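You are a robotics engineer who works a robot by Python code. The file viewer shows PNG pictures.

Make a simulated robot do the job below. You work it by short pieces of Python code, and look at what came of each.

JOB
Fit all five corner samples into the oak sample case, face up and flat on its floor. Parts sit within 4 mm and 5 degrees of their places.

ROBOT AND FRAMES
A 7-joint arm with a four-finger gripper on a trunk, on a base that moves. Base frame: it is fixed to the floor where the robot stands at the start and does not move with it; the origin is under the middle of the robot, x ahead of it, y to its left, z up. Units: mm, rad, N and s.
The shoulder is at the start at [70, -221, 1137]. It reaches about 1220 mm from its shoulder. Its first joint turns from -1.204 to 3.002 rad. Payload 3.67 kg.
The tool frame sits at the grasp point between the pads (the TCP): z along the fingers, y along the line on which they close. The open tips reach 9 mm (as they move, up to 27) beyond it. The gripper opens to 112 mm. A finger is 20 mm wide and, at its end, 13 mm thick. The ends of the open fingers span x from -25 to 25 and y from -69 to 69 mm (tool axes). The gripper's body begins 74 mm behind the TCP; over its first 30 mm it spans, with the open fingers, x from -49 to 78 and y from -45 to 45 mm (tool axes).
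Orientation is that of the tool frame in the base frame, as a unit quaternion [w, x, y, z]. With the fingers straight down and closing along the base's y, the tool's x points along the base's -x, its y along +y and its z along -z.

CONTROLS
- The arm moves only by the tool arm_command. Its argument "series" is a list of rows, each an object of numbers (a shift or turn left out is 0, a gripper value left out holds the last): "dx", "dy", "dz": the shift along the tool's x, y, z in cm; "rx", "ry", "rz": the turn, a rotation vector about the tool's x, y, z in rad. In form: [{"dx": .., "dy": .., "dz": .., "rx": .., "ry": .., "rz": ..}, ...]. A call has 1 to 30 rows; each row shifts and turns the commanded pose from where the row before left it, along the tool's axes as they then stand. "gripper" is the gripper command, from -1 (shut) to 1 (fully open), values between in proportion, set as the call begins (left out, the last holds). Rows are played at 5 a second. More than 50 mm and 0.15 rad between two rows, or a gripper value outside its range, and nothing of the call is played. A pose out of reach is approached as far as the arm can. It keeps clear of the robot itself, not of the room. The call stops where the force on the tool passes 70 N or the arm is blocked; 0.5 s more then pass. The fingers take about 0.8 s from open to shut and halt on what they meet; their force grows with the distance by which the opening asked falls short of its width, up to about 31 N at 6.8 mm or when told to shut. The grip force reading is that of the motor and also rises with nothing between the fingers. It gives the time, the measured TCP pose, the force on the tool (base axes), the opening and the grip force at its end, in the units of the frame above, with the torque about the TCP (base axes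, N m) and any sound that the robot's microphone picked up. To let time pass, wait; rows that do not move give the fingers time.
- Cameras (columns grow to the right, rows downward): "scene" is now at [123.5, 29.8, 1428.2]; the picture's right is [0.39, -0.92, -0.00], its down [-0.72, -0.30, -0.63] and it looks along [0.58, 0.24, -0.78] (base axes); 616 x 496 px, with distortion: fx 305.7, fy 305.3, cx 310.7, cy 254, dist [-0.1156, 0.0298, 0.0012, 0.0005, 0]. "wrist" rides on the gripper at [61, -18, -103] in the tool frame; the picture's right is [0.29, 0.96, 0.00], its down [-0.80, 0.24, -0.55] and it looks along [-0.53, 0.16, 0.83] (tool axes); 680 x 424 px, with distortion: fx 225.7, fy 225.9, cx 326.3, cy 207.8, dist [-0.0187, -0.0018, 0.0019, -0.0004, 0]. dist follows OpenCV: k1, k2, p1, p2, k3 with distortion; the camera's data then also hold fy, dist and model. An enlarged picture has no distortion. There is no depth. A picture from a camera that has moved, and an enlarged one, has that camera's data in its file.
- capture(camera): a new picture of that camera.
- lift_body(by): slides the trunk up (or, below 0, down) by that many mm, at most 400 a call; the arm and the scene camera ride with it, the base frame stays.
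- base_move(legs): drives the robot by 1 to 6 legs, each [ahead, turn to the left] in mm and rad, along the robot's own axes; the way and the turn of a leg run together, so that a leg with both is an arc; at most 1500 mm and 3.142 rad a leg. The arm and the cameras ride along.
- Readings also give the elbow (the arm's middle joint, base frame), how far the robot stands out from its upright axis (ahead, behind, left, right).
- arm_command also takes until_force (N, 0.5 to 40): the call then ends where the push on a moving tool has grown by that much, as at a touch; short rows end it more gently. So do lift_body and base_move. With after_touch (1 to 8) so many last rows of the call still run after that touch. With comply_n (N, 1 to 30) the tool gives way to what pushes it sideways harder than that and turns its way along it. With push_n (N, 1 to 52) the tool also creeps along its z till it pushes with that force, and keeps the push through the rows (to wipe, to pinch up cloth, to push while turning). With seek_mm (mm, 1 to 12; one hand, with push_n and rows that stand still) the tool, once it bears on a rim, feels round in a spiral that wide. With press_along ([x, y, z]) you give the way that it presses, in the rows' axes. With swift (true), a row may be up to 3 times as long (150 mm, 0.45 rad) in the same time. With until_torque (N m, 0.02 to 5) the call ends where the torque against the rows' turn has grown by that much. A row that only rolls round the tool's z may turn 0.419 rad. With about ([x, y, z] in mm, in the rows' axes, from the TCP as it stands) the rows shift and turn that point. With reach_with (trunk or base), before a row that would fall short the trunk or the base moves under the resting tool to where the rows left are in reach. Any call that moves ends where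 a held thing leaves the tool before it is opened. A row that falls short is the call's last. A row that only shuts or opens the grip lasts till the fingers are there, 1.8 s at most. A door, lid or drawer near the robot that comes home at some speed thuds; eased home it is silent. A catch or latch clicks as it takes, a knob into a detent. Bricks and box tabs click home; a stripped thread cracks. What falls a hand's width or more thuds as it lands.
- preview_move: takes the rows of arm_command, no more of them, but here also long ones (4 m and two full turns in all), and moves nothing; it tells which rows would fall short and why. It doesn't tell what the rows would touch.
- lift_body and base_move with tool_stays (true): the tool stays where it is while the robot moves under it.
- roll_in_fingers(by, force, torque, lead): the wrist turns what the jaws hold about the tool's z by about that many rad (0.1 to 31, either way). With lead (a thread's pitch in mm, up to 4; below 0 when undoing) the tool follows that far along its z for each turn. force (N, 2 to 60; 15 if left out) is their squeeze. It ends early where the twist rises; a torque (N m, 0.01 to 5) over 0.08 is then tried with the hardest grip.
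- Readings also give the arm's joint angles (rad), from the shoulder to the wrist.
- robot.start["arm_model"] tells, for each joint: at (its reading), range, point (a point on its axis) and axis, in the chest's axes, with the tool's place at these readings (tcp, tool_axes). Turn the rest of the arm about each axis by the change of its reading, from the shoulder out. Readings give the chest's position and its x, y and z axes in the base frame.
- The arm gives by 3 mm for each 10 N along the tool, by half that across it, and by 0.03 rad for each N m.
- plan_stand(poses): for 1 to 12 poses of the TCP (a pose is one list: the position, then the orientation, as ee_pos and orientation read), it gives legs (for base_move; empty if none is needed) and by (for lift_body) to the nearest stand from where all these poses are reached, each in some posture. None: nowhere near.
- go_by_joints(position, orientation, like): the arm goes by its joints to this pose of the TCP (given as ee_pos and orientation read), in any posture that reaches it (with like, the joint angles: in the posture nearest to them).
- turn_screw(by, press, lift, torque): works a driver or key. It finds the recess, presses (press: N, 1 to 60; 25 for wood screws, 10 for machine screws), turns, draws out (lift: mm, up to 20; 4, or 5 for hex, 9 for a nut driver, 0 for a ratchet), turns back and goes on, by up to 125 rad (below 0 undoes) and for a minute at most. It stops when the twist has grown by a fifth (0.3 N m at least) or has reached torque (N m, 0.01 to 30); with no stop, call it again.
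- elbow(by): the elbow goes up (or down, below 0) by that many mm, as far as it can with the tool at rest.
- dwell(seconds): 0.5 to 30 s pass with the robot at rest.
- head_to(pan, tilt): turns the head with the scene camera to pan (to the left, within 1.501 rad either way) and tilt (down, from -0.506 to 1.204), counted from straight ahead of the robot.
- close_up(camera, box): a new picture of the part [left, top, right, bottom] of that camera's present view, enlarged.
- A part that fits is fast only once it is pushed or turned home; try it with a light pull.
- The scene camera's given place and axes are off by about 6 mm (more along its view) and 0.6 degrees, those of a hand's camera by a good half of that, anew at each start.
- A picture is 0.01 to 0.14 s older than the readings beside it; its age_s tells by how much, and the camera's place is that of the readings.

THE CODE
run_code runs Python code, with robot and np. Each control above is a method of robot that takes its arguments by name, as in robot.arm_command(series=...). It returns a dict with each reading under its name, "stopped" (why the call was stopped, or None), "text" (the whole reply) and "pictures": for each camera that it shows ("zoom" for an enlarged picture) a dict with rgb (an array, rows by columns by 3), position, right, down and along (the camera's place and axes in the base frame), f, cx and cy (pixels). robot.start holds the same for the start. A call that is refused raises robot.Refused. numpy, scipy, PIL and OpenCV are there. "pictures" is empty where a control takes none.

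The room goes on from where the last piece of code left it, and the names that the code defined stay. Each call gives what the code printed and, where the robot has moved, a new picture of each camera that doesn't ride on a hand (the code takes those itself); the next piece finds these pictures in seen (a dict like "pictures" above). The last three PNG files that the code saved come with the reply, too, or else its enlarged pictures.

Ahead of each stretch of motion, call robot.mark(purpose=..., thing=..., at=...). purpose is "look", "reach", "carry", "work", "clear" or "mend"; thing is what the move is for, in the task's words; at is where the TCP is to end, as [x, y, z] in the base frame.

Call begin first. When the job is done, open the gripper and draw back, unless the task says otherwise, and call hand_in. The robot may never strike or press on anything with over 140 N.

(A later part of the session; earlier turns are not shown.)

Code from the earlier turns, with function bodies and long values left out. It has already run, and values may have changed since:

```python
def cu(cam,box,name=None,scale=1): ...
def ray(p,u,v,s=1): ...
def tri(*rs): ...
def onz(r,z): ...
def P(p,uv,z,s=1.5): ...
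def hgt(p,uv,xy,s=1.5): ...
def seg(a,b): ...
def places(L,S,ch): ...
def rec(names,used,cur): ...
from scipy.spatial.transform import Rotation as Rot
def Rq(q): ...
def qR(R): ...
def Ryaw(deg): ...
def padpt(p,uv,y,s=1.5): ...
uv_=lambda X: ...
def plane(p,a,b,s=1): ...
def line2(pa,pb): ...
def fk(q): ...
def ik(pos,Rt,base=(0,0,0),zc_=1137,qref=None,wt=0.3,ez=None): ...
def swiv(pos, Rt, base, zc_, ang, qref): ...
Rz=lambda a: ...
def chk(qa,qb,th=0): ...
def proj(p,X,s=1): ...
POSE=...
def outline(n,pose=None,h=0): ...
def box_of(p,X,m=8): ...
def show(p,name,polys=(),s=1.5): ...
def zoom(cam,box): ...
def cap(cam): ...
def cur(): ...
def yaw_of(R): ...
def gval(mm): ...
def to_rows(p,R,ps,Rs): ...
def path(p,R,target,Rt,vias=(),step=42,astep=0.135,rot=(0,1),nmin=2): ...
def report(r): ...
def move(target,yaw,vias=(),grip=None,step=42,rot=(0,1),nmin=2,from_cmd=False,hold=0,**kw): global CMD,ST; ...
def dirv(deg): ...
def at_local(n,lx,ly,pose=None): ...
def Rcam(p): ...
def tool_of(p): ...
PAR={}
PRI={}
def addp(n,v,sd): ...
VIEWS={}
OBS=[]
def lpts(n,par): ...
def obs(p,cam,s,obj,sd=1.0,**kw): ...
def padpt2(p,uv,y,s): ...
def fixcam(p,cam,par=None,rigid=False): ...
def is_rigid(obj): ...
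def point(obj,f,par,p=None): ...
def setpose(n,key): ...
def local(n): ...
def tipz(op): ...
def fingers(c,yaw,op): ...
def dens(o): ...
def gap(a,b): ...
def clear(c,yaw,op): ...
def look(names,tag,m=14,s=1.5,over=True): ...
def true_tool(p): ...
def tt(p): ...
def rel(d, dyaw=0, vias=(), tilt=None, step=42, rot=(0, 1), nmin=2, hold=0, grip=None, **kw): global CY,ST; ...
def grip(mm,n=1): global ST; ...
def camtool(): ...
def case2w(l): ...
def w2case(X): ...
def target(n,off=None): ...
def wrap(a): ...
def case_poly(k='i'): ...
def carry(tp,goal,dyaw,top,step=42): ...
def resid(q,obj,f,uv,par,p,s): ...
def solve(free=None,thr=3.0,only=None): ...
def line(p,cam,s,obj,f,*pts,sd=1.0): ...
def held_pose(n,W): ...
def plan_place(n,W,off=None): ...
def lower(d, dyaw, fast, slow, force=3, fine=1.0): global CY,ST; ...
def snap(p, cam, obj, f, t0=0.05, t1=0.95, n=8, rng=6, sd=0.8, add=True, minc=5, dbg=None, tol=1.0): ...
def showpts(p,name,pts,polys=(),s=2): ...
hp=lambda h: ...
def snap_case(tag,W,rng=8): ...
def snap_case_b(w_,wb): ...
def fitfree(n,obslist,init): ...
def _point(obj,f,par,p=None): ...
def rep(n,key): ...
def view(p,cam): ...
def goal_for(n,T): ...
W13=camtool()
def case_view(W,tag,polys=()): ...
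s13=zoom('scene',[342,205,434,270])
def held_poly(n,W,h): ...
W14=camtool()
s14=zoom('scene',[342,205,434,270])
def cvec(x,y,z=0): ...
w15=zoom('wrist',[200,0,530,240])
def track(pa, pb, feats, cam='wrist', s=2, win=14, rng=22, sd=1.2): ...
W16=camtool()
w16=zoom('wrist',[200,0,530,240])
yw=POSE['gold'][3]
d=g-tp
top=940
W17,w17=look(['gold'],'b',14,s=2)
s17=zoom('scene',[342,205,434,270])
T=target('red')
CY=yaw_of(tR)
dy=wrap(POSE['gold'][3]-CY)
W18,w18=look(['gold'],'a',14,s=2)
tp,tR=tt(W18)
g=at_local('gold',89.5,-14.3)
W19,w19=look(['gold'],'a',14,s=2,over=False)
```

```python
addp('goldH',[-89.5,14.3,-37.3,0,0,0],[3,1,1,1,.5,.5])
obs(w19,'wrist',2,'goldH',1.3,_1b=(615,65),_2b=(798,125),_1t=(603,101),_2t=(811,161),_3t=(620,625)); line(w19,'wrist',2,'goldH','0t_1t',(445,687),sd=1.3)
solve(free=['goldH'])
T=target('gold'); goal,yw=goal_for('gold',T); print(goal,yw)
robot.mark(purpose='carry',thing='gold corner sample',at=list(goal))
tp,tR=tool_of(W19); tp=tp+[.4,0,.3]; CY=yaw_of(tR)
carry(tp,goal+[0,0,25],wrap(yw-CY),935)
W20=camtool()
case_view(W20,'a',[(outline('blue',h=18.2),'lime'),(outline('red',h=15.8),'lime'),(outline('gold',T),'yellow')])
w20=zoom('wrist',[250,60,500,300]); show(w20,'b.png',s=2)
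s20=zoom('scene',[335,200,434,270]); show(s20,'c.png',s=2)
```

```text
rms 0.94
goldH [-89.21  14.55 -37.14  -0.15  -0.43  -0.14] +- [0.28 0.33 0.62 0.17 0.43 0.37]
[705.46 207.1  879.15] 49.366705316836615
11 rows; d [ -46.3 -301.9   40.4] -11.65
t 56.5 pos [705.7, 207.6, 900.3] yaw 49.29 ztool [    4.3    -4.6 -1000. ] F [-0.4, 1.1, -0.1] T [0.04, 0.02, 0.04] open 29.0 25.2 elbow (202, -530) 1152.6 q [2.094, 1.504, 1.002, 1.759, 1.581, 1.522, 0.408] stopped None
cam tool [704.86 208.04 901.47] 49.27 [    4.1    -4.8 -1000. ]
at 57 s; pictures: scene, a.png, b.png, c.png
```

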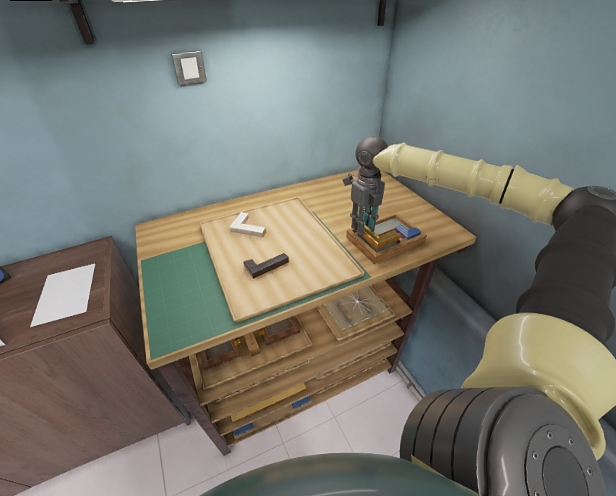

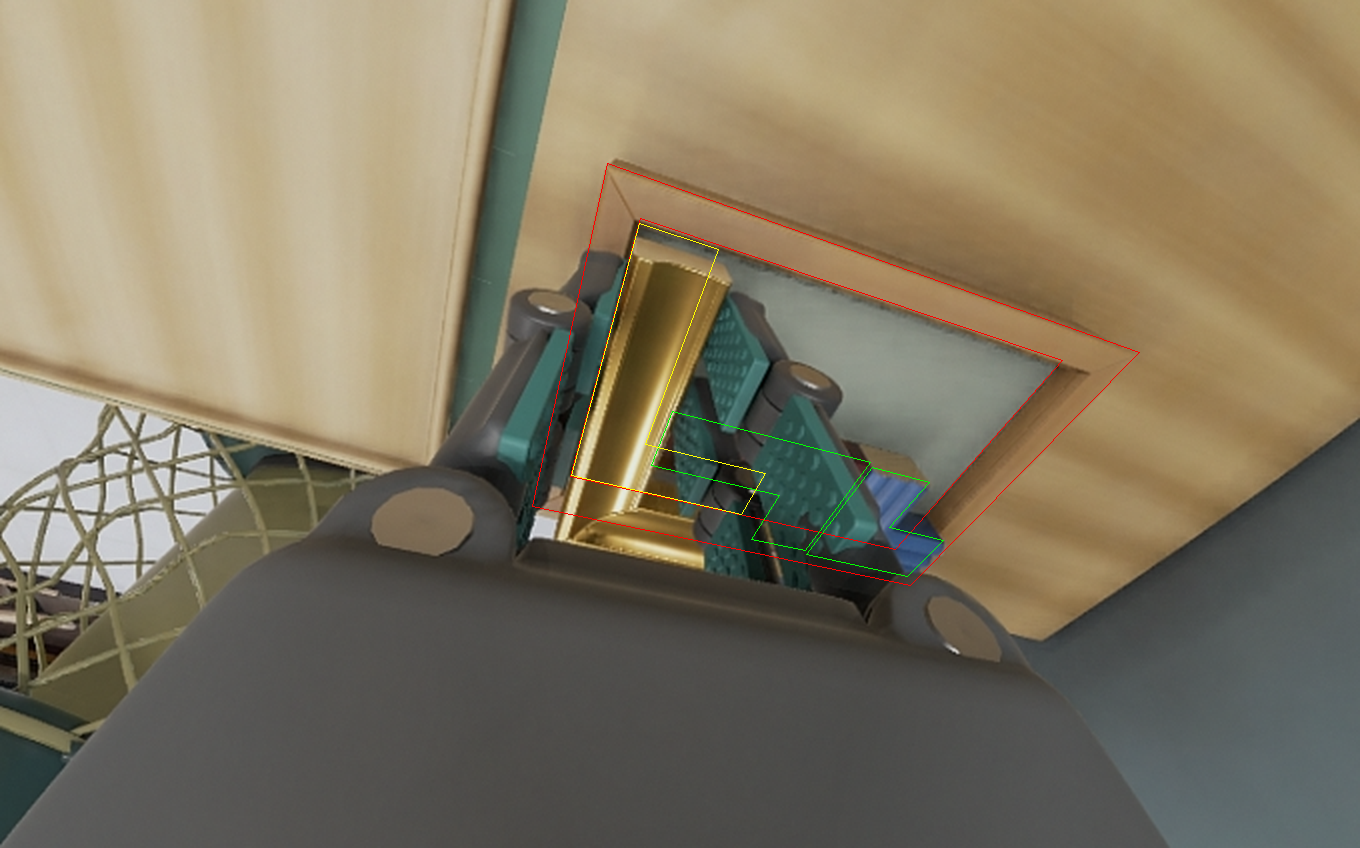

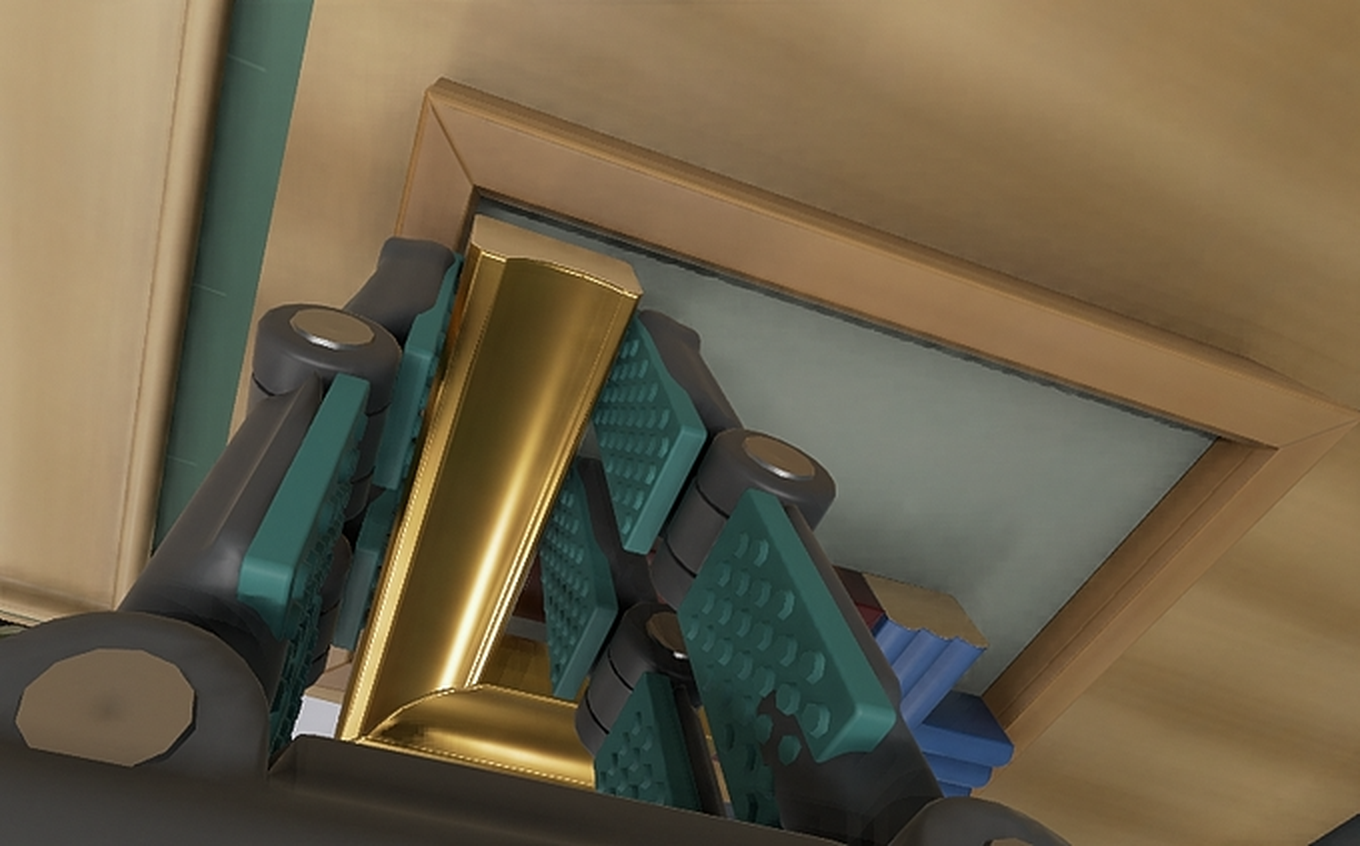

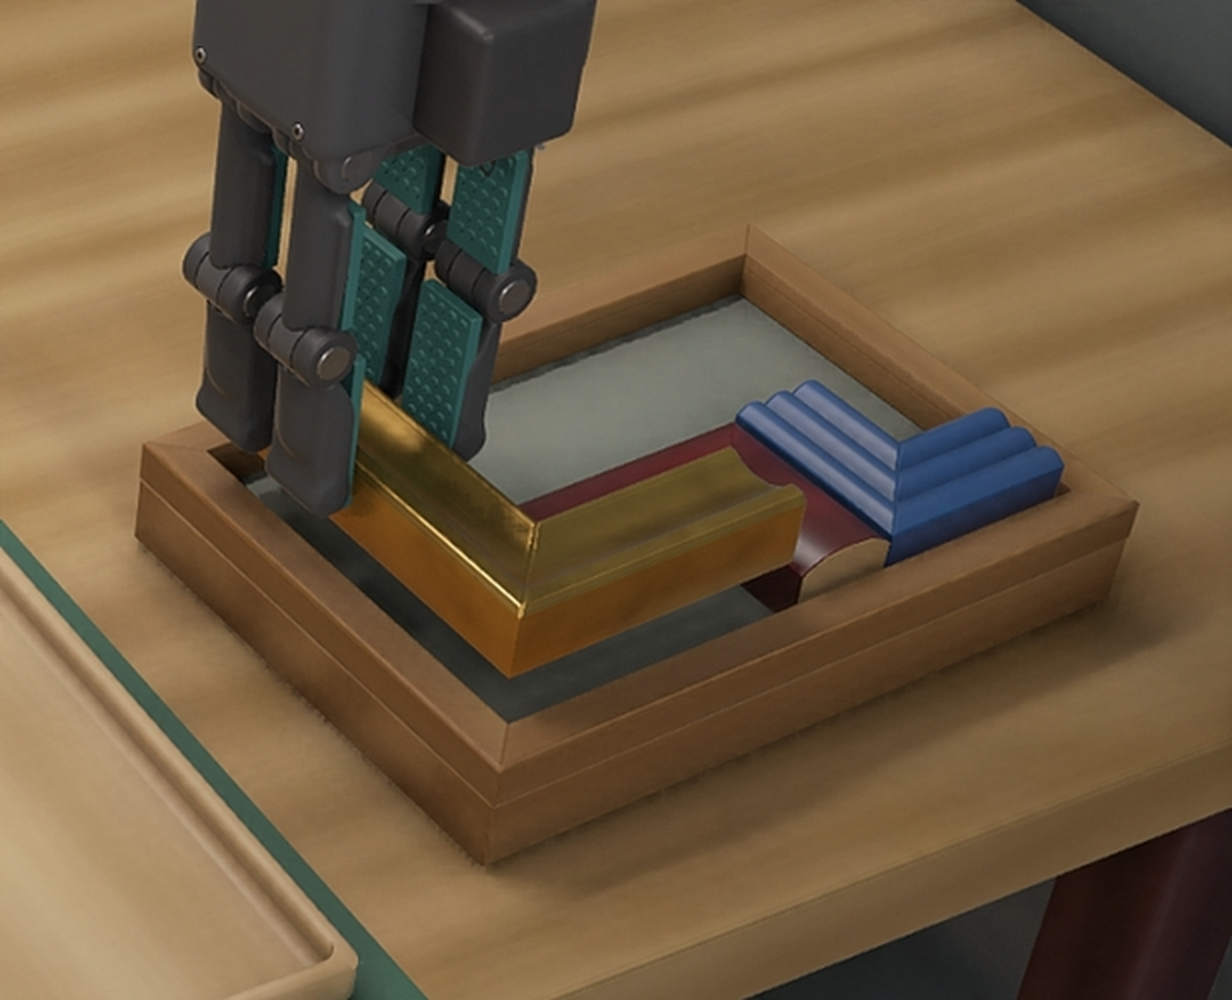

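```python
def true_tool(p,par=None):
    q=fixcam(p,'wrist',par); r=fixcam(p,'wrist',par,rigid=True); tp,tR=tool_of(p)
    dR=np.c_[q['right'],q['down'],q['along']]@np.c_[r['right'],r['down'],r['along']].T; return q['position']+dR@(tp-r['position']), dR@tR
_point2=point
def point(obj,f,par,p=None):
    if obj[-1]=='H' and 'link' in p:
        n=obj[:-1]; v=par[obj]; i=int(f[0]); l=np.r_[lpts(n,par)[i],0 if f[1]=='b' else par['h_'+n][int(i in(2,3,4))]]
        tp,tR=true_tool(p['link'],par); return tp+tR@((Rot.from_euler('ZXY',v[3:],degrees=True).apply(l)+v[:3])*[1,-1,-1])
    return _point2(obj,f,par,p)
def solve(free=None,thr=3.0,only=None):
    names=[n for n in PAR if free is None or n in free]; idx=np.cumsum([0]+[len(PAR[n]) for n in names])
    def key(o):
        k=[o[1],view(o[0],o[1])]
        if o[3][-1]=='H' and 'link' in o[0]: k+=['wrist',view(o[0]['link'],'wrist')]
        return k,o[3]
    O=[o for o in OBS if free is None or o[3] in free or any(k in free for k in key(o)[0])]
    def un(x):
        par=dict(PAR); par.update({n:x[idx[i]:idx[i+1]] for i,n in enumerate(names)}); return par
    keys=[key(o) for o in O]
    def dep(n,k,ob):
        if n in('wrist','scene') or n in VIEWS: return n in k
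        if n=='pad': return ob.startswith('tip')
        if n=='cdim': return ob=='case'
        if n=='case': return ob=='case' or ob[-1] in 'CDE'
        if n in('wc','tray'): return ob!='case' and not ob.startswith('tip')
        if n.startswith('h_'): return ob[:-1]==n[2:]
        return n==ob
    DEP={n:[j for j,k in enumerate(keys) if dep(n,*k)] for n in names}
    def ro(par,js):
        out=np.zeros((len(js),2)); cc={}
        for m,j in enumerate(js):
            p,cam,s,obj,f,uv,sd=O[j]; k=(id(p),is_rigid(obj) and cam=='wrist')
            if k not in cc: cc[k]=fixcam(p,cam,par,k[1])
            out[m]=resid(cc[k],obj,f,uv,par,p,s)/(1.5*sd)
        return out
    m0=np.concatenate([PRI[n][0] for n in names]); sp=np.concatenate([PRI[n][1] for n in names])
    x=np.concatenate([PAR[n] for n in names])
    for it in range(8):
        r=ro(un(x),range(len(O))); J=np.zeros((len(O),2,len(x)))
        for i,n in enumerate(names):
            js=DEP[n]
            for c in range(idx[i],idx[i+1]):
                x2=x.copy(); x2[c]+=1e-3
                if js: J[js,:,c]=(ro(un(x2),js)-r[js])/1e-3
        w_=1/np.sqrt(1+(r**2).sum(1)/6); A=(J*w_[:,None,None]).reshape(-1,len(x)); b=(r*w_[:,None]).ravel()
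        H=A.T@A+np.diag(1/sp**2); dx=-np.linalg.solve(H,A.T@b+(x-m0)/sp**2); x=x+dx
        if np.abs(dx).max()<0.02: break
    PAR.update(un(x)); sd=np.sqrt(np.diag(np.linalg.inv(H))); r=ro(PAR,range(len(O))); print('rms',np.sqrt((r**2).mean()).round(2))
    for o,e in zip(O,r):
        if np.linalg.norm(e)>thr: print('  off',o[1],o[3],o[4],o[5],e*1.5*o[6])
    for i,n in enumerate(names):
        if n not in VIEWS and (only is None or n in only): print(n,PAR[n],'+-',sd[idx[i]:idx[i+1]])
OBS[:]=[o for o in OBS if not (o[3]=='goldH') and not(o[3]=='black0' and o[4]=='0t') and not(o[3]=='red0' and o[4]=='3b') and not (o[4]=='0i' and o[5][0]==361)]
addp('goldH',[-89.2,14.5,-37.1,0,0,0],[1,.5,.8,.5,1.5,1.5])
s20['link']=W20; s13['link']=W13; s14['link']=W14
obs(s13,'scene',2,'redH',1.3,_1b=(387,467),_2b=(465,534),_4b=(756,524),_5b=(849,485),_5t=(861,428),_1t=(397,413))
obs(w20,'wrist',2,'goldH',1.2,_1b=(477,214),_2b=(630,264),_1t=(467,245),_2t=(642,294),_3t=(482,686)); line(w20,'wrist',2,'goldH','0t_1t',(336,737),sd=1.3)
obs(w20,'wrist',2,'case',1.3,_3o=(428,91),_3i=(475,186),_3b=(441,76),_2i=(1277,449),_2b=(1240,353))
line(w20,'wrist',2,'case','1f_2f',(1217,438),(982,698)); line(w20,'wrist',2,'case','2k_3k',(481,196),(1217,438))
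obs(w20,'wrist',2,'blueC',1.3,_4b=(953,597),_4t=(988,646),_2t=(1015,745))
obs(s20,'scene',2,'goldH',1.2,_0b=(511,678),_5b=(792,562),_5t=(805,503),_0t=(519,618))
obs(s20,'scene',2,'case',1.3,_0o=(499,771),_1o=(1140,504),_2o=(750,224),_3o=(143,444),_0i=(508,723),_2i=(745,255),_3i=(207,451),_2f=(740,296),_0b=(485,866),_3b=(135,538),_1b=(1108,598))
obs(s20,'scene',2,'blueC',1.3,_1t=(1064,466),_0t=(892,533)); obs(s20,'scene',2,'redC',1.3,_5t=(888,541),_4t=(803,577))
solve(only=['wrist','goldH','redC','blueC','case','cdim','wc','h_gold'])
rep('red','redC'); rep('blue','blueC')
d,dy=plan_place('gold',W20,(-.2,-.4))
show(fixcam(s20,'scene'),'a.png',[(held_poly('gold',W20,0),'lime'),(held_poly('gold',W20,19),'yellow'),(case_poly(),'red')],2)
```

```text
rms 0.74
  off scene red0 3t [538. 390.] [ 3.57 -2.96]
  off wrist case 2b [1240.  353.] [10.23  6.14]
wrist [ 0.37  1.92 -0.5  -0.05 -0.13 -0.42] +- [0.14 0.25 0.41 0.06 0.05 0.05]
wc [28.61 30.  ] +- [0.05 0.02]
case [743.51 135.48 842.24 -40.78] +- [0.25 0.25 0.47 0.06]
cdim [180.2  120.47  14.07  10.58  21.16   2.2    8.67] +- [0.26 0.23 0.1  0.14 0.21 0.11 0.13]
h_gold [18.92 18.07] +- [0.25 0.41]
blueC [726.95  70.68 -40.93] +- [0.28 0.28 0.13]
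redC [765.43 115.25 139.24] +- [0.31 0.32 0.17]
goldH [-89.24  14.63 -37.13  -0.07  -0.11  -0.15] +- [0.32 0.26 0.53 0.15 0.33 0.46]
red case frame
 [[ 29.81 -58.79 -58.78   1.21   1.22  29.83]
 [ -1.    -1.03 -29.64 -29.62 -59.62 -59.61]] 
 off nominal [ 0.52 -0.32  0.  ] ang 0.02
blue case frame
 [[ 29.78  88.39  88.47  58.47  58.55  29.94]
 [-59.88 -60.04 -31.42 -31.35  -1.35  -1.28]] 
 off nominal [-0.84 -0.65  0.  ] ang -0.15
true tool [705.04 208.91 901.29] 49.3 [    4.8    -4.2 -1000. ]
outline now (case frame)
 [[-91.37 -91.4  -62.79 -62.76  -2.77  -2.76]
 [-58.78  59.82  59.82 -30.17 -30.15 -58.76]
 [ 21.84  22.14  22.38  22.15  22.64  22.57]] 
 target
 [[-89.51 -89.51 -60.89 -60.89  -0.9   -0.9 ]
 [-59.71  58.9   58.9  -31.09 -31.09 -59.71]
 [  0.     0.     0.     0.     0.     0.  ]]
need d [  0.82  -1.93 -22.29] in case axes [  1.89  -0.92 -22.29] dyaw -0.02 tilt [-0.45  0.2  57.3 ]
at 57 s; pictures: a.png
```

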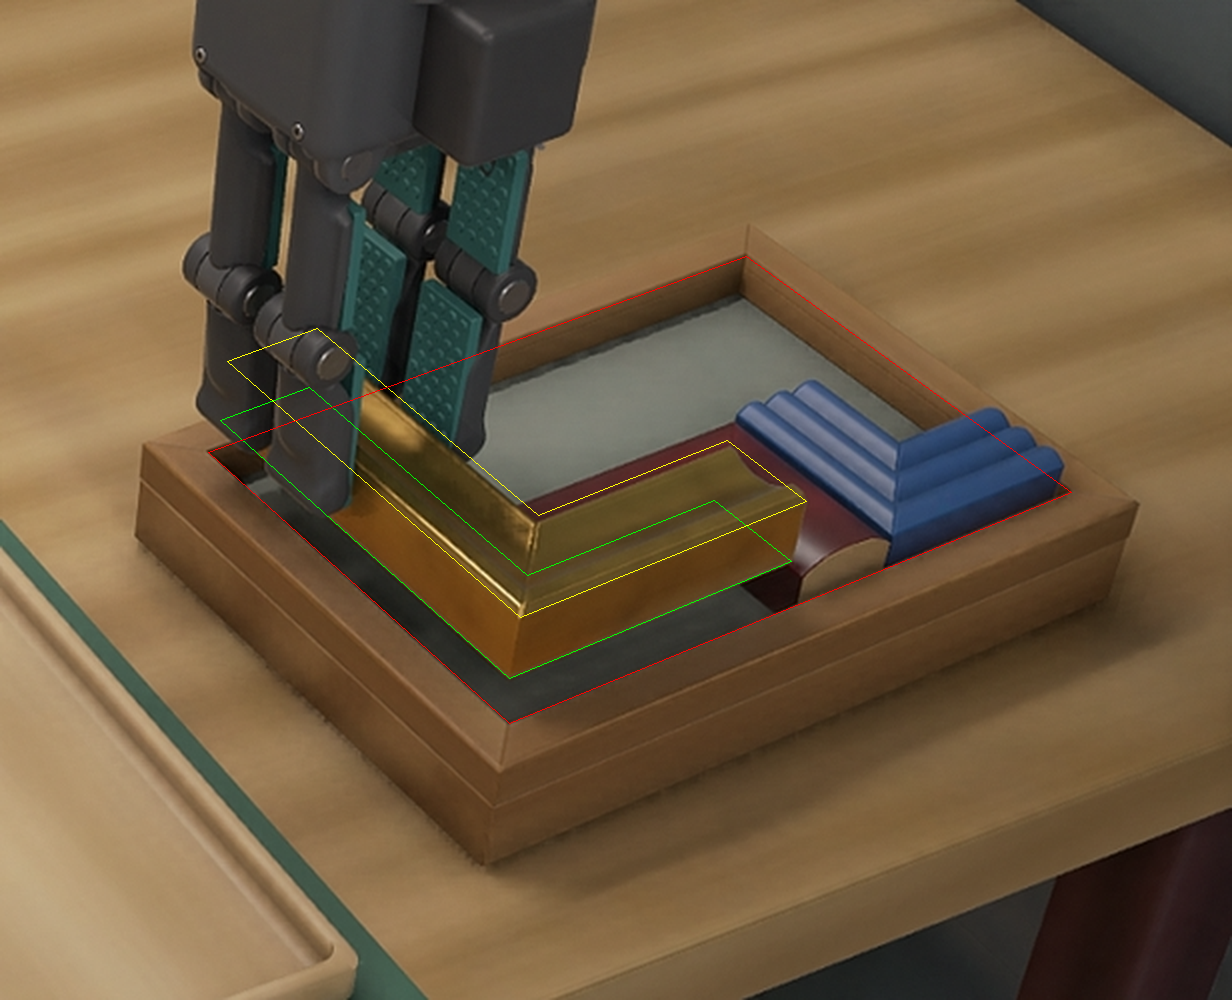

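```python
d,dy=plan_place('gold',W20,(0,-.3))
lower(d+[-.5,0,0],dy,9,0)
W21=camtool(); w21=zoom('wrist',[250,60,540,310]); s21=zoom('scene',[335,200,434,270]); s21['link']=W21
OBS[:]=[o for o in OBS if not(o[0] is w20 and o[4]=='2b' and o[3]=='case')]
track(w20,w21,{'blueC':'blueC','case':'case','goldH':'goldH'},win=7,rng=10)
track(s20,s21,{'blueC':'blueC','case':'case','goldH':'goldH','redC':'redC'},cam='scene',win=6,rng=8)
solve(free=[view(W21,'wrist'),view(s21,'scene'),'goldH'])
d,dy=plan_place('gold',W21,(0,-.3))
show(fixcam(w21,'wrist'),'a.png',[(case_poly('f'),'red'),(case_poly('o'),'red'),(outline('blue',h=18.2),'lime'),(held_poly('gold',W21,0),'yellow')],2)
show(fixcam(s21,'scene'),'b.png',[(held_poly('gold',W21,0),'lime'),(case_poly(),'red')],2)
```

```text
true tool [705.04 208.91 901.29] 49.3 [    4.8    -4.2 -1000. ]
outline now (case frame)
 [[-91.37 -91.4  -62.79 -62.76  -2.77  -2.76]
 [-58.78  59.82  59.82 -30.17 -30.15 -58.76]
 [ 21.84  22.14  22.38  22.15  22.64  22.57]] 
 target
 [[-89.31 -89.31 -60.69 -60.69  -0.7   -0.7 ]
 [-59.61  59.    59.   -30.99 -30.99 -59.61]
 [  0.     0.     0.     0.     0.     0.  ]]
need d [  1.04  -1.99 -22.29] in case axes [  2.09  -0.82 -22.29] dyaw -0.02 tilt [-0.45  0.2  57.3 ]
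t 58.3 pos [706.3, 203.4, 891.9] yaw 49.29 ztool [    0.     0. -1000.] F [-0.5, -0.9, -0.5] T [0.04, -0.03, 0.01] open 29.0 25.9 elbow (201, -530) 1148.2 q [2.087, 1.511, 0.993, 1.754, 1.58, 1.506, 0.398] stopped None
['time: 58.3', 'ee_pos: [706.3, 203.4, 891.9]']
cam tool [706.55 204.68 894.18] 49.31 [    1.7    -2.2 -1000. ]
goldH 1b 0.71 [-0.1 -0.1]
goldH 2b 0.92 [ 0.1 -0. ]
goldH 1t 0.91 [-0.1 -0.1]
goldH 2t 0.97 [0.  0.1]
goldH 3t 0.94 [0.3 0.2]
case 3o 0.9 [0.9 2.8]
case 3i 0.98 [0.6 2.1]
case 3b 0.98 [0. 1.]
case 2i 0.96 [2.9 2. ]
blueC 4b 0.97 [1.3 1.7]
blueC 4t 0.95 [1.8 2.6]
blueC 2t 0.99 [1.7 2.4]
goldH 0b 0.86 [0.2 1.3]
goldH 5b 0.81 [-1.5  2.6]
goldH 5t 0.82 [0.1 2.3]
goldH 0t 0.94 [0.6 3.1]
case 0o 0.98 [ 1.3 -0.4]
case 1o 0.98 [0.7 0.4]
case 2o 0.94 [0.9 1.1]
case 3o 0.99 [ 1.3 -0.1]
case 0i 0.98 [ 1.4 -0.4]
case 2i 0.99 [1.  0.5]
case 3i 0.88 [1.3 0. ]
case 2f 0.98 [1.  0.8]
case 0b 0.99 [ 1.2 -0.3]
case 3b 0.99 [ 1.3 -0.3]
case 1b 0.97 [ 1.  -0.4]
blueC 1t 0.99 [0.7 0.4]
blueC 0t 0.98 [0.7 0.2]
redC 5t 0.98 [0.8 0.3]
redC 4t 0.8 [1.3 0.3]
rms 0.84
goldH [-89.22  14.64 -37.05  -0.02  -0.14  -0.27] +- [0.2  0.2  0.3  0.12 0.29 0.34]
true tool [706.44 205.28 892.96] 49.29 [    1.4    -1.5 -1000. ]
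outline now (case frame)
 [[-88.11 -88.23 -59.62 -59.53   0.46   0.49]
 [-60.61  57.99  58.02 -31.97 -31.91 -60.52]
 [ 13.65  14.19  14.32  13.91  14.18  14.05]] 
 target
 [[-89.31 -89.31 -60.69 -60.69  -0.7   -0.7 ]
 [-59.61  59.    59.   -30.99 -30.99 -59.61]
 [  0.     0.     0.     0.     0.     0.  ]]
need d [ -0.19   1.47 -14.05] in case axes [ -1.1    0.99 -14.05] dyaw -0.06 tilt [-0.37 -0.03 57.3 ]
at 58 s; pictures: scene, a.png, b.png
```

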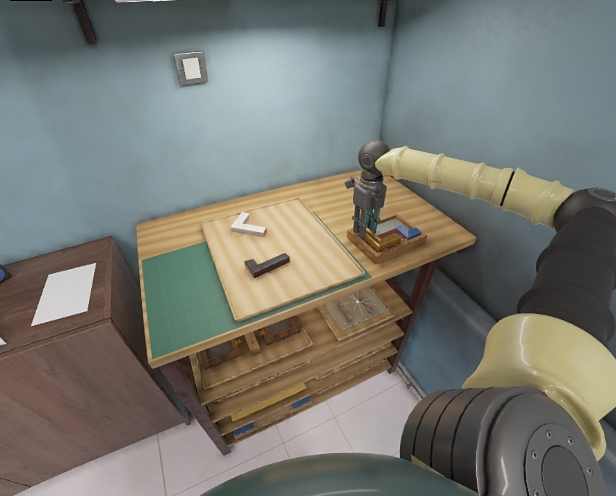

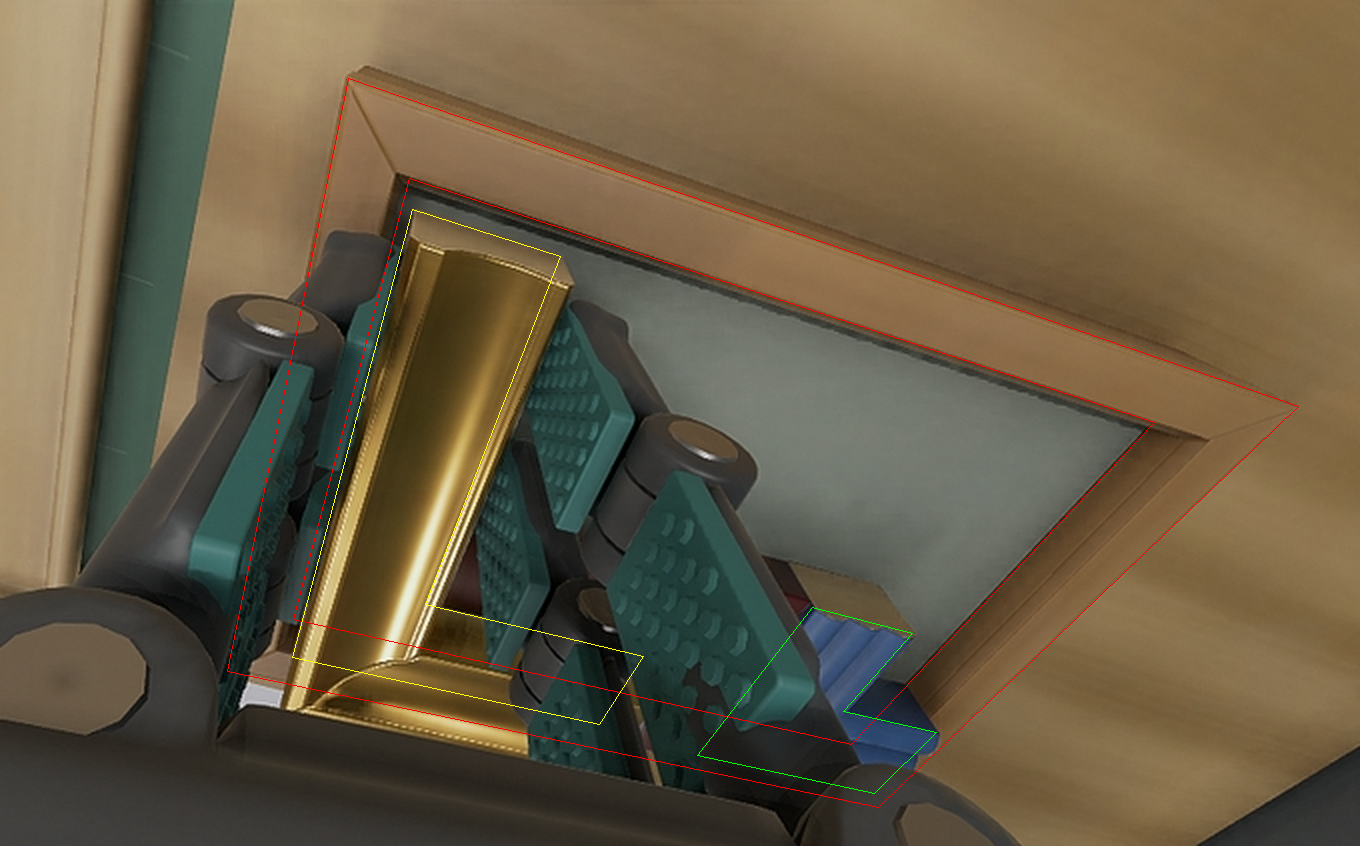

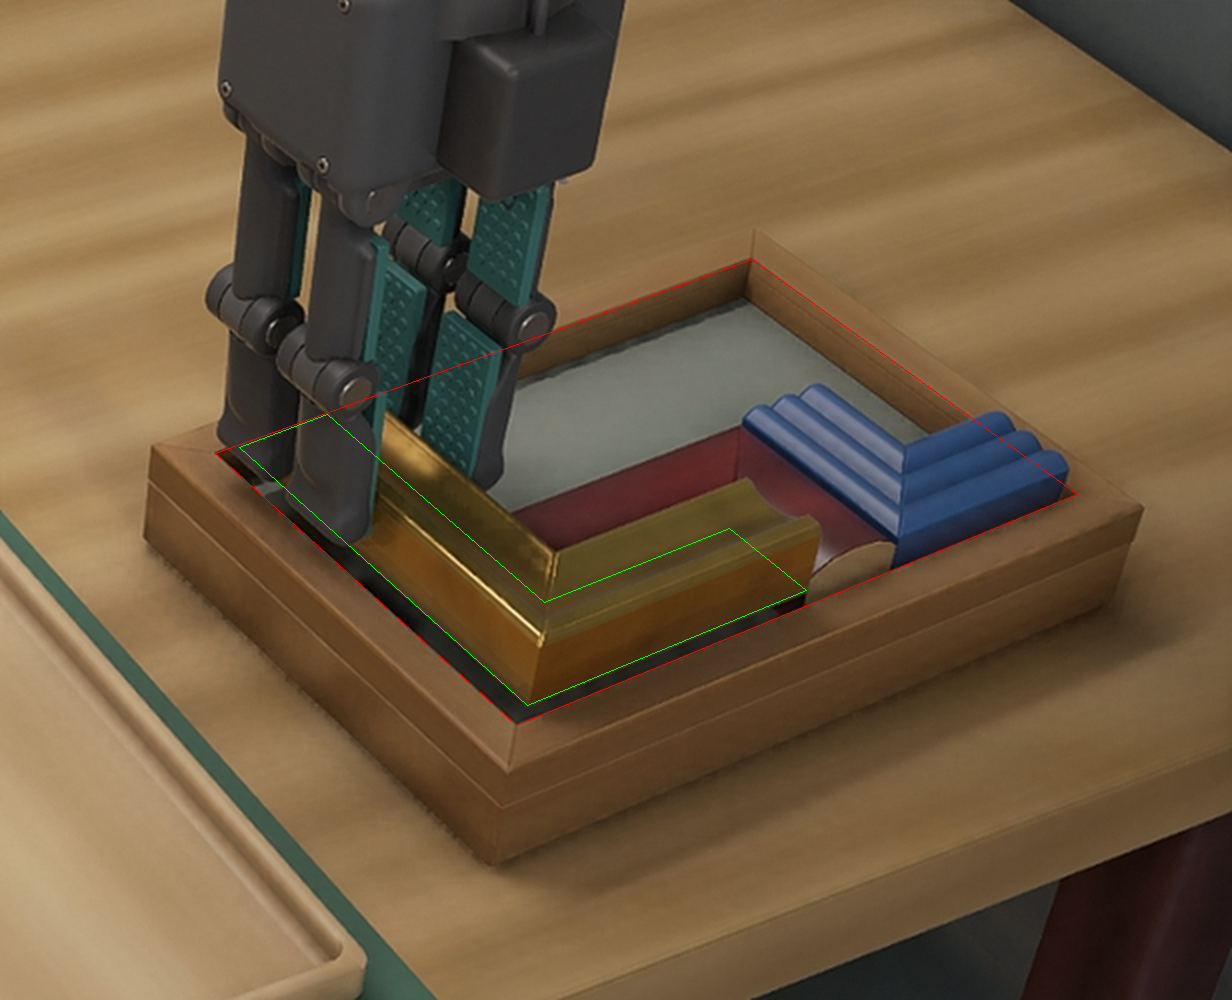

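```python
lower(d+cvec(-.2,0),dy,9,6,force=4)
def refit(prev_w,prev_s,wbox,n,off,feats,sbox=[335,200,434,270],wr=10):
    W=camtool(); w_=zoom('wrist',wbox); s_=zoom('scene',sbox); s_['link']=W
    import io,contextlib
    with contextlib.redirect_stdout(io.StringIO()):
        track(prev_w,w_,feats,win=7,rng=wr); track(prev_s,s_,feats,cam='scene',win=6,rng=8)
    print('tracked',sum(o[0] is w_ for o in OBS),sum(o[0] is s_ for o in OBS))
    solve(free=[view(W,'wrist'),view(s_,'scene'),n+'H'])
    d,dy=plan_place(n,W,off)
    show(fixcam(w_,'wrist'),'a.png',[(case_poly('f'),'red'),(case_poly('o'),'red'),(held_poly(n,W,PAR['h_'+n][0]),'yellow')],2)
    show(fixcam(s_,'scene'),'b.png',[(held_poly(n,W,PAR['h_'+n][0]),'lime'),(case_poly(),'red')],2)
    return W,w_,s_,d,dy
FE={'blueC':'blueC','case':'case','goldH':'goldH','redC':'redC'}
W22,w22,s22,d,dy=refit(w21,s21,[250,60,570,330],'gold',(-.5,-.5),FE)
```

```text
t 59.8 pos [704.4, 205.7, 887.1] yaw 49.29 ztool [    0.8    -1.8 -1000. ] F [-0.1, -0.1, 0.3] T [-0.03, 0.1, -0.01] open 29.0 25.4 elbow (199, -533) 1150.9 q [2.079, 1.508, 0.983, 1.749, 1.58, 1.491, 0.393] stopped stopped in row 5: the force on the tool changed by as much as was asked; the commanded pose now lies on the row's line, as far along as the tool got
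['time: 59.8', 'ee_pos: [704.4, 205.7, 887.1]']
cam tool [704.21 207.02 887.44] 49.29 [    1.4    -4.8 -1000. ]
tracked 10 14
rms 0.92
  off wrist goldH 2b [523.52 245.88] [-3.35 -5.64]
goldH [-89.27  14.67 -37.01  -0.07  -0.22  -0.14] +- [0.19 0.18 0.26 0.11 0.27 0.33]
true tool [704.09 207.31 887.51] 49.31 [    1.6    -4.8 -1000. ]
outline now (case frame)
 [[-91.14 -91.2  -62.59 -62.54  -2.55  -2.54]
 [-60.76  57.85  57.86 -32.13 -32.1  -60.71]
 [  8.43   8.42   8.65   8.66   9.16   9.16]] 
 target
 [[-89.81 -89.81 -61.19 -61.19  -1.2   -1.2 ]
 [-59.81  58.8   58.8  -31.19 -31.19 -59.81]
 [  0.     0.     0.     0.     0.     0.  ]]
need d [ 1.66 -0.19 -8.75] in case axes [ 1.38  0.94 -8.75] dyaw -0.03 tilt [-0.35  0.31 57.3 ]
at 60 s; pictures: scene, a.png, b.png
```

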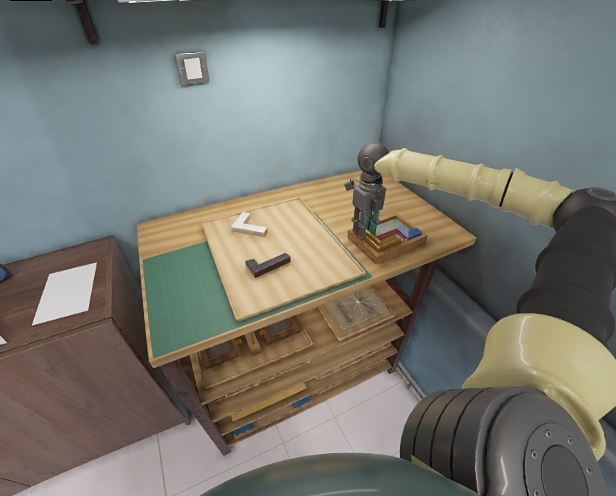

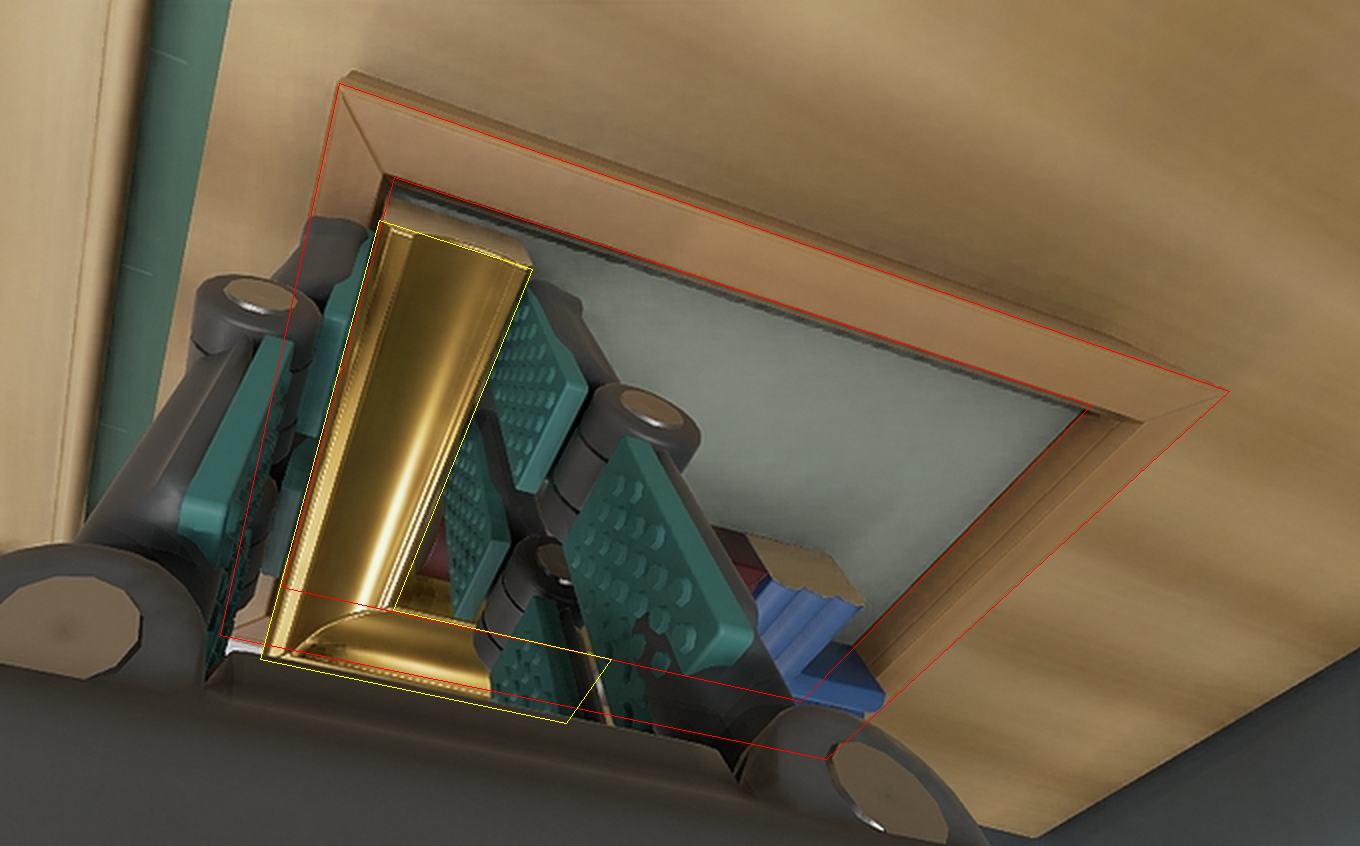

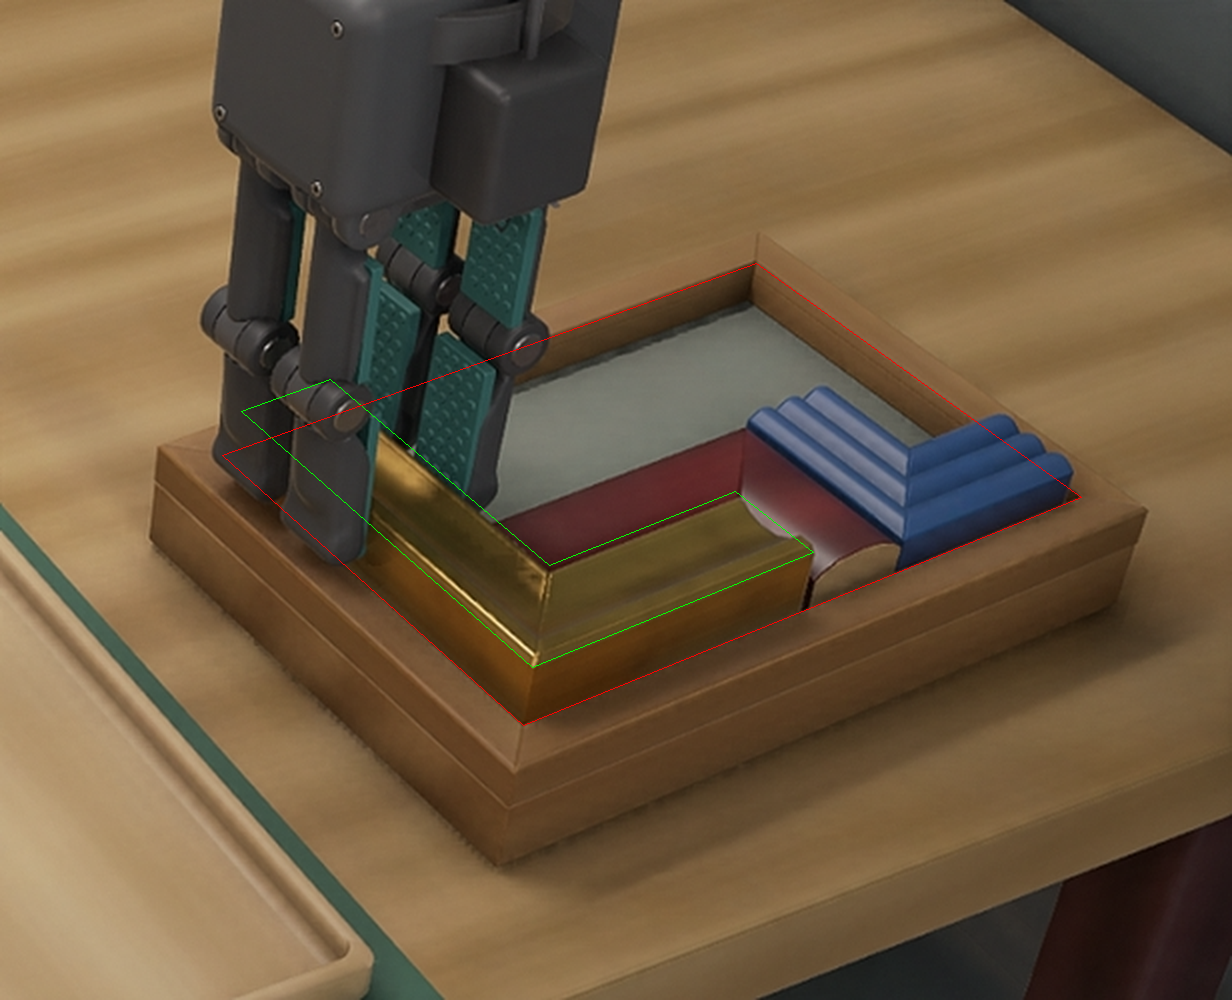

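```python
lower(cvec(1.3,1.0),0,4,5,force=5)
W23,w23,s23,d,dy=refit(w22,s22,[250,60,570,330],'gold',(-.5,-.5),FE)
```

```text
t 61.5 pos [706.7, 206.5, 882.4] yaw 49.29 ztool [    1.8     0.8 -1000. ] F [-0.7, -0.7, 1.4] T [0.02, 0.0, 0.0] open 29.0 25.3 elbow (201, -526) 1152.6 q [2.075, 1.506, 0.977, 1.745, 1.58, 1.478, 0.393] stopped stopped in row 6: the force on the tool changed by as much as was asked; the commanded pose now lies on the row's line, as far along as the tool got
['time: 61.5', 'ee_pos: [706.7, 206.5, 882.4]']
cam tool [705.61 208.32 882.38] 49.28 [    2.5     0.9 -1000. ]
tracked 9 14
rms 0.9
  off wrist goldH 2b [523.52 245.88] [-3.46 -5.67]
goldH [-89.31  14.68 -36.98  -0.08  -0.25  -0.03] +- [0.18 0.17 0.23 0.11 0.26 0.32]
true tool [706.15 207.07 882.32] 49.29 [    3.      0.3 -1000. ]
outline now (case frame)
 [[-89.55 -89.53 -60.92 -60.94  -0.95  -0.95]
 [-59.44  59.16  59.15 -30.84 -30.85 -59.46]
 [  2.88   3.2    3.38   3.14   3.53   3.46]] 
 target
 [[-89.81 -89.81 -61.19 -61.19  -1.2   -1.2 ]
 [-59.81  58.8   58.8  -31.19 -31.19 -59.81]
 [  0.     0.     0.     0.     0.     0.  ]]
need d [-0.44 -0.1  -3.26] in case axes [-0.27 -0.36 -3.26] dyaw 0.01 tilt [-0.38  0.13 57.3 ]
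at 62 s; pictures: scene, a.png, b.png
```

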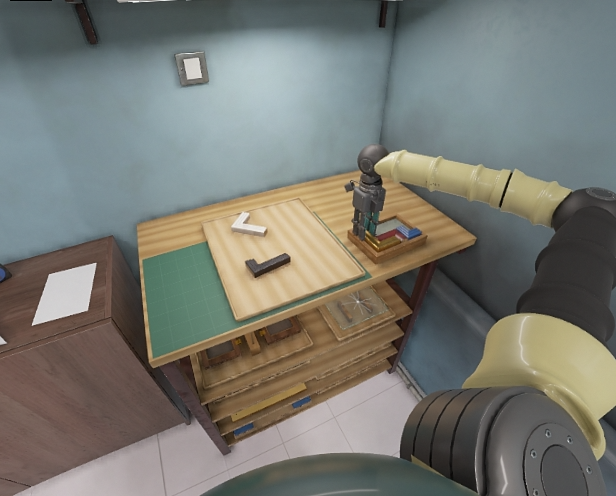

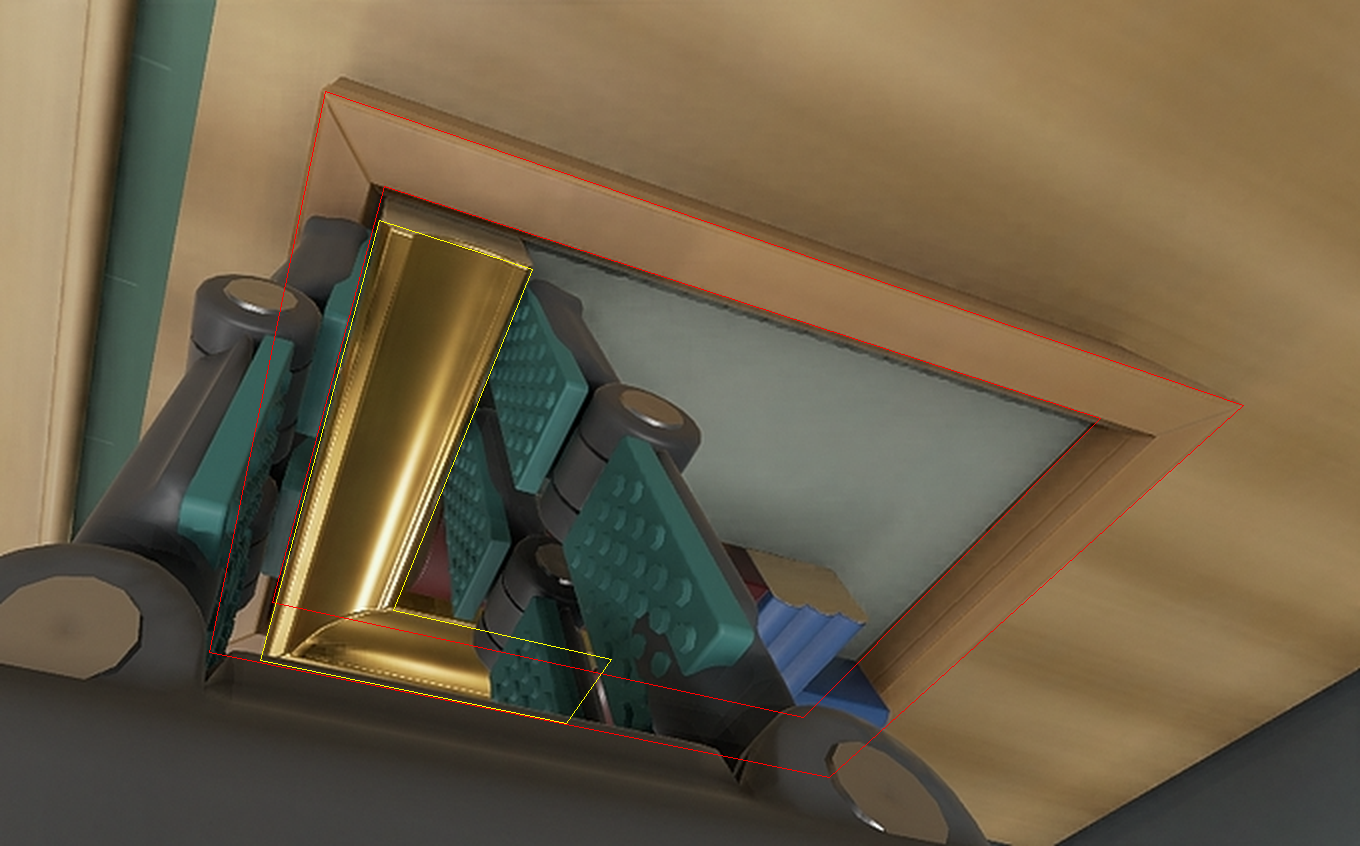

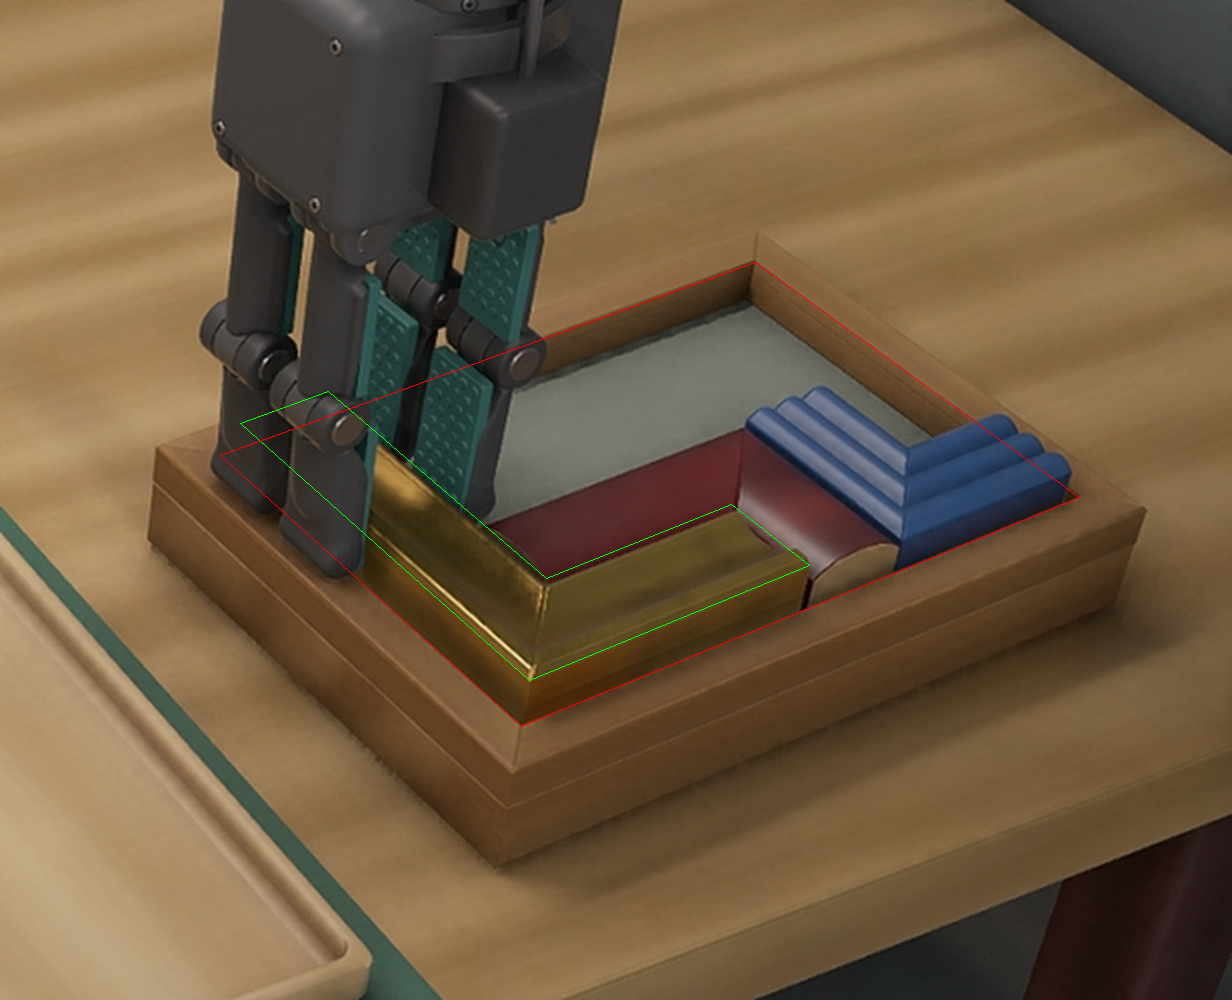

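```python
robot.mark(purpose='clear',thing='gold corner sample',at=[706,207,925])
grip(42,1)
W24=camtool(); w24=zoom('wrist',[250,60,570,330]); show(w24,'a.png',s=2); s24=zoom('scene',[335,200,434,270]); show(s24,'b.png',s=2)
track(w23,w24,{'blueC':'blueC','case':'case'},win=7,rng=10); solve(free=[view(W24,'wrist')]); tt(W24)
```

```text
t 62.7 pos [708.6, 205.2, 880.8] yaw 49.29 ztool [    0.     0. -1000.] F [-0.1, -0.1, 1.2] T [0.03, 0.08, -0.01] open 42.4 0.0 elbow (198, -529) 1145.7 q [2.075, 1.508, 0.977, 1.744, 1.58, 1.478, 0.389] stopped None
mean force [-0.1, -0.02, 0.63]
cam tool [706.61 207.06 881.09] 49.27 [    1.7    -0.7 -1000. ]
case 3o 0.93 [ 0.1 -2.4]
case 3i 0.99 [-0.  -2.7]
case 3b 0.98 [-0.  -2.2]
case 2i 0.97 [-0.7 -2. ]
blueC 4b 0.98 [-0.5 -1.5]
blueC 4t 0.98 [-0.3 -1.9]
blueC 2t 0.99 [-0.1 -1.4]
rms 0.75
true tool [706.41 206.38 881.59] 49.28 [    1.9    -1.2 -1000. ]
at 63 s; pictures: scene, a.png, b.png
```

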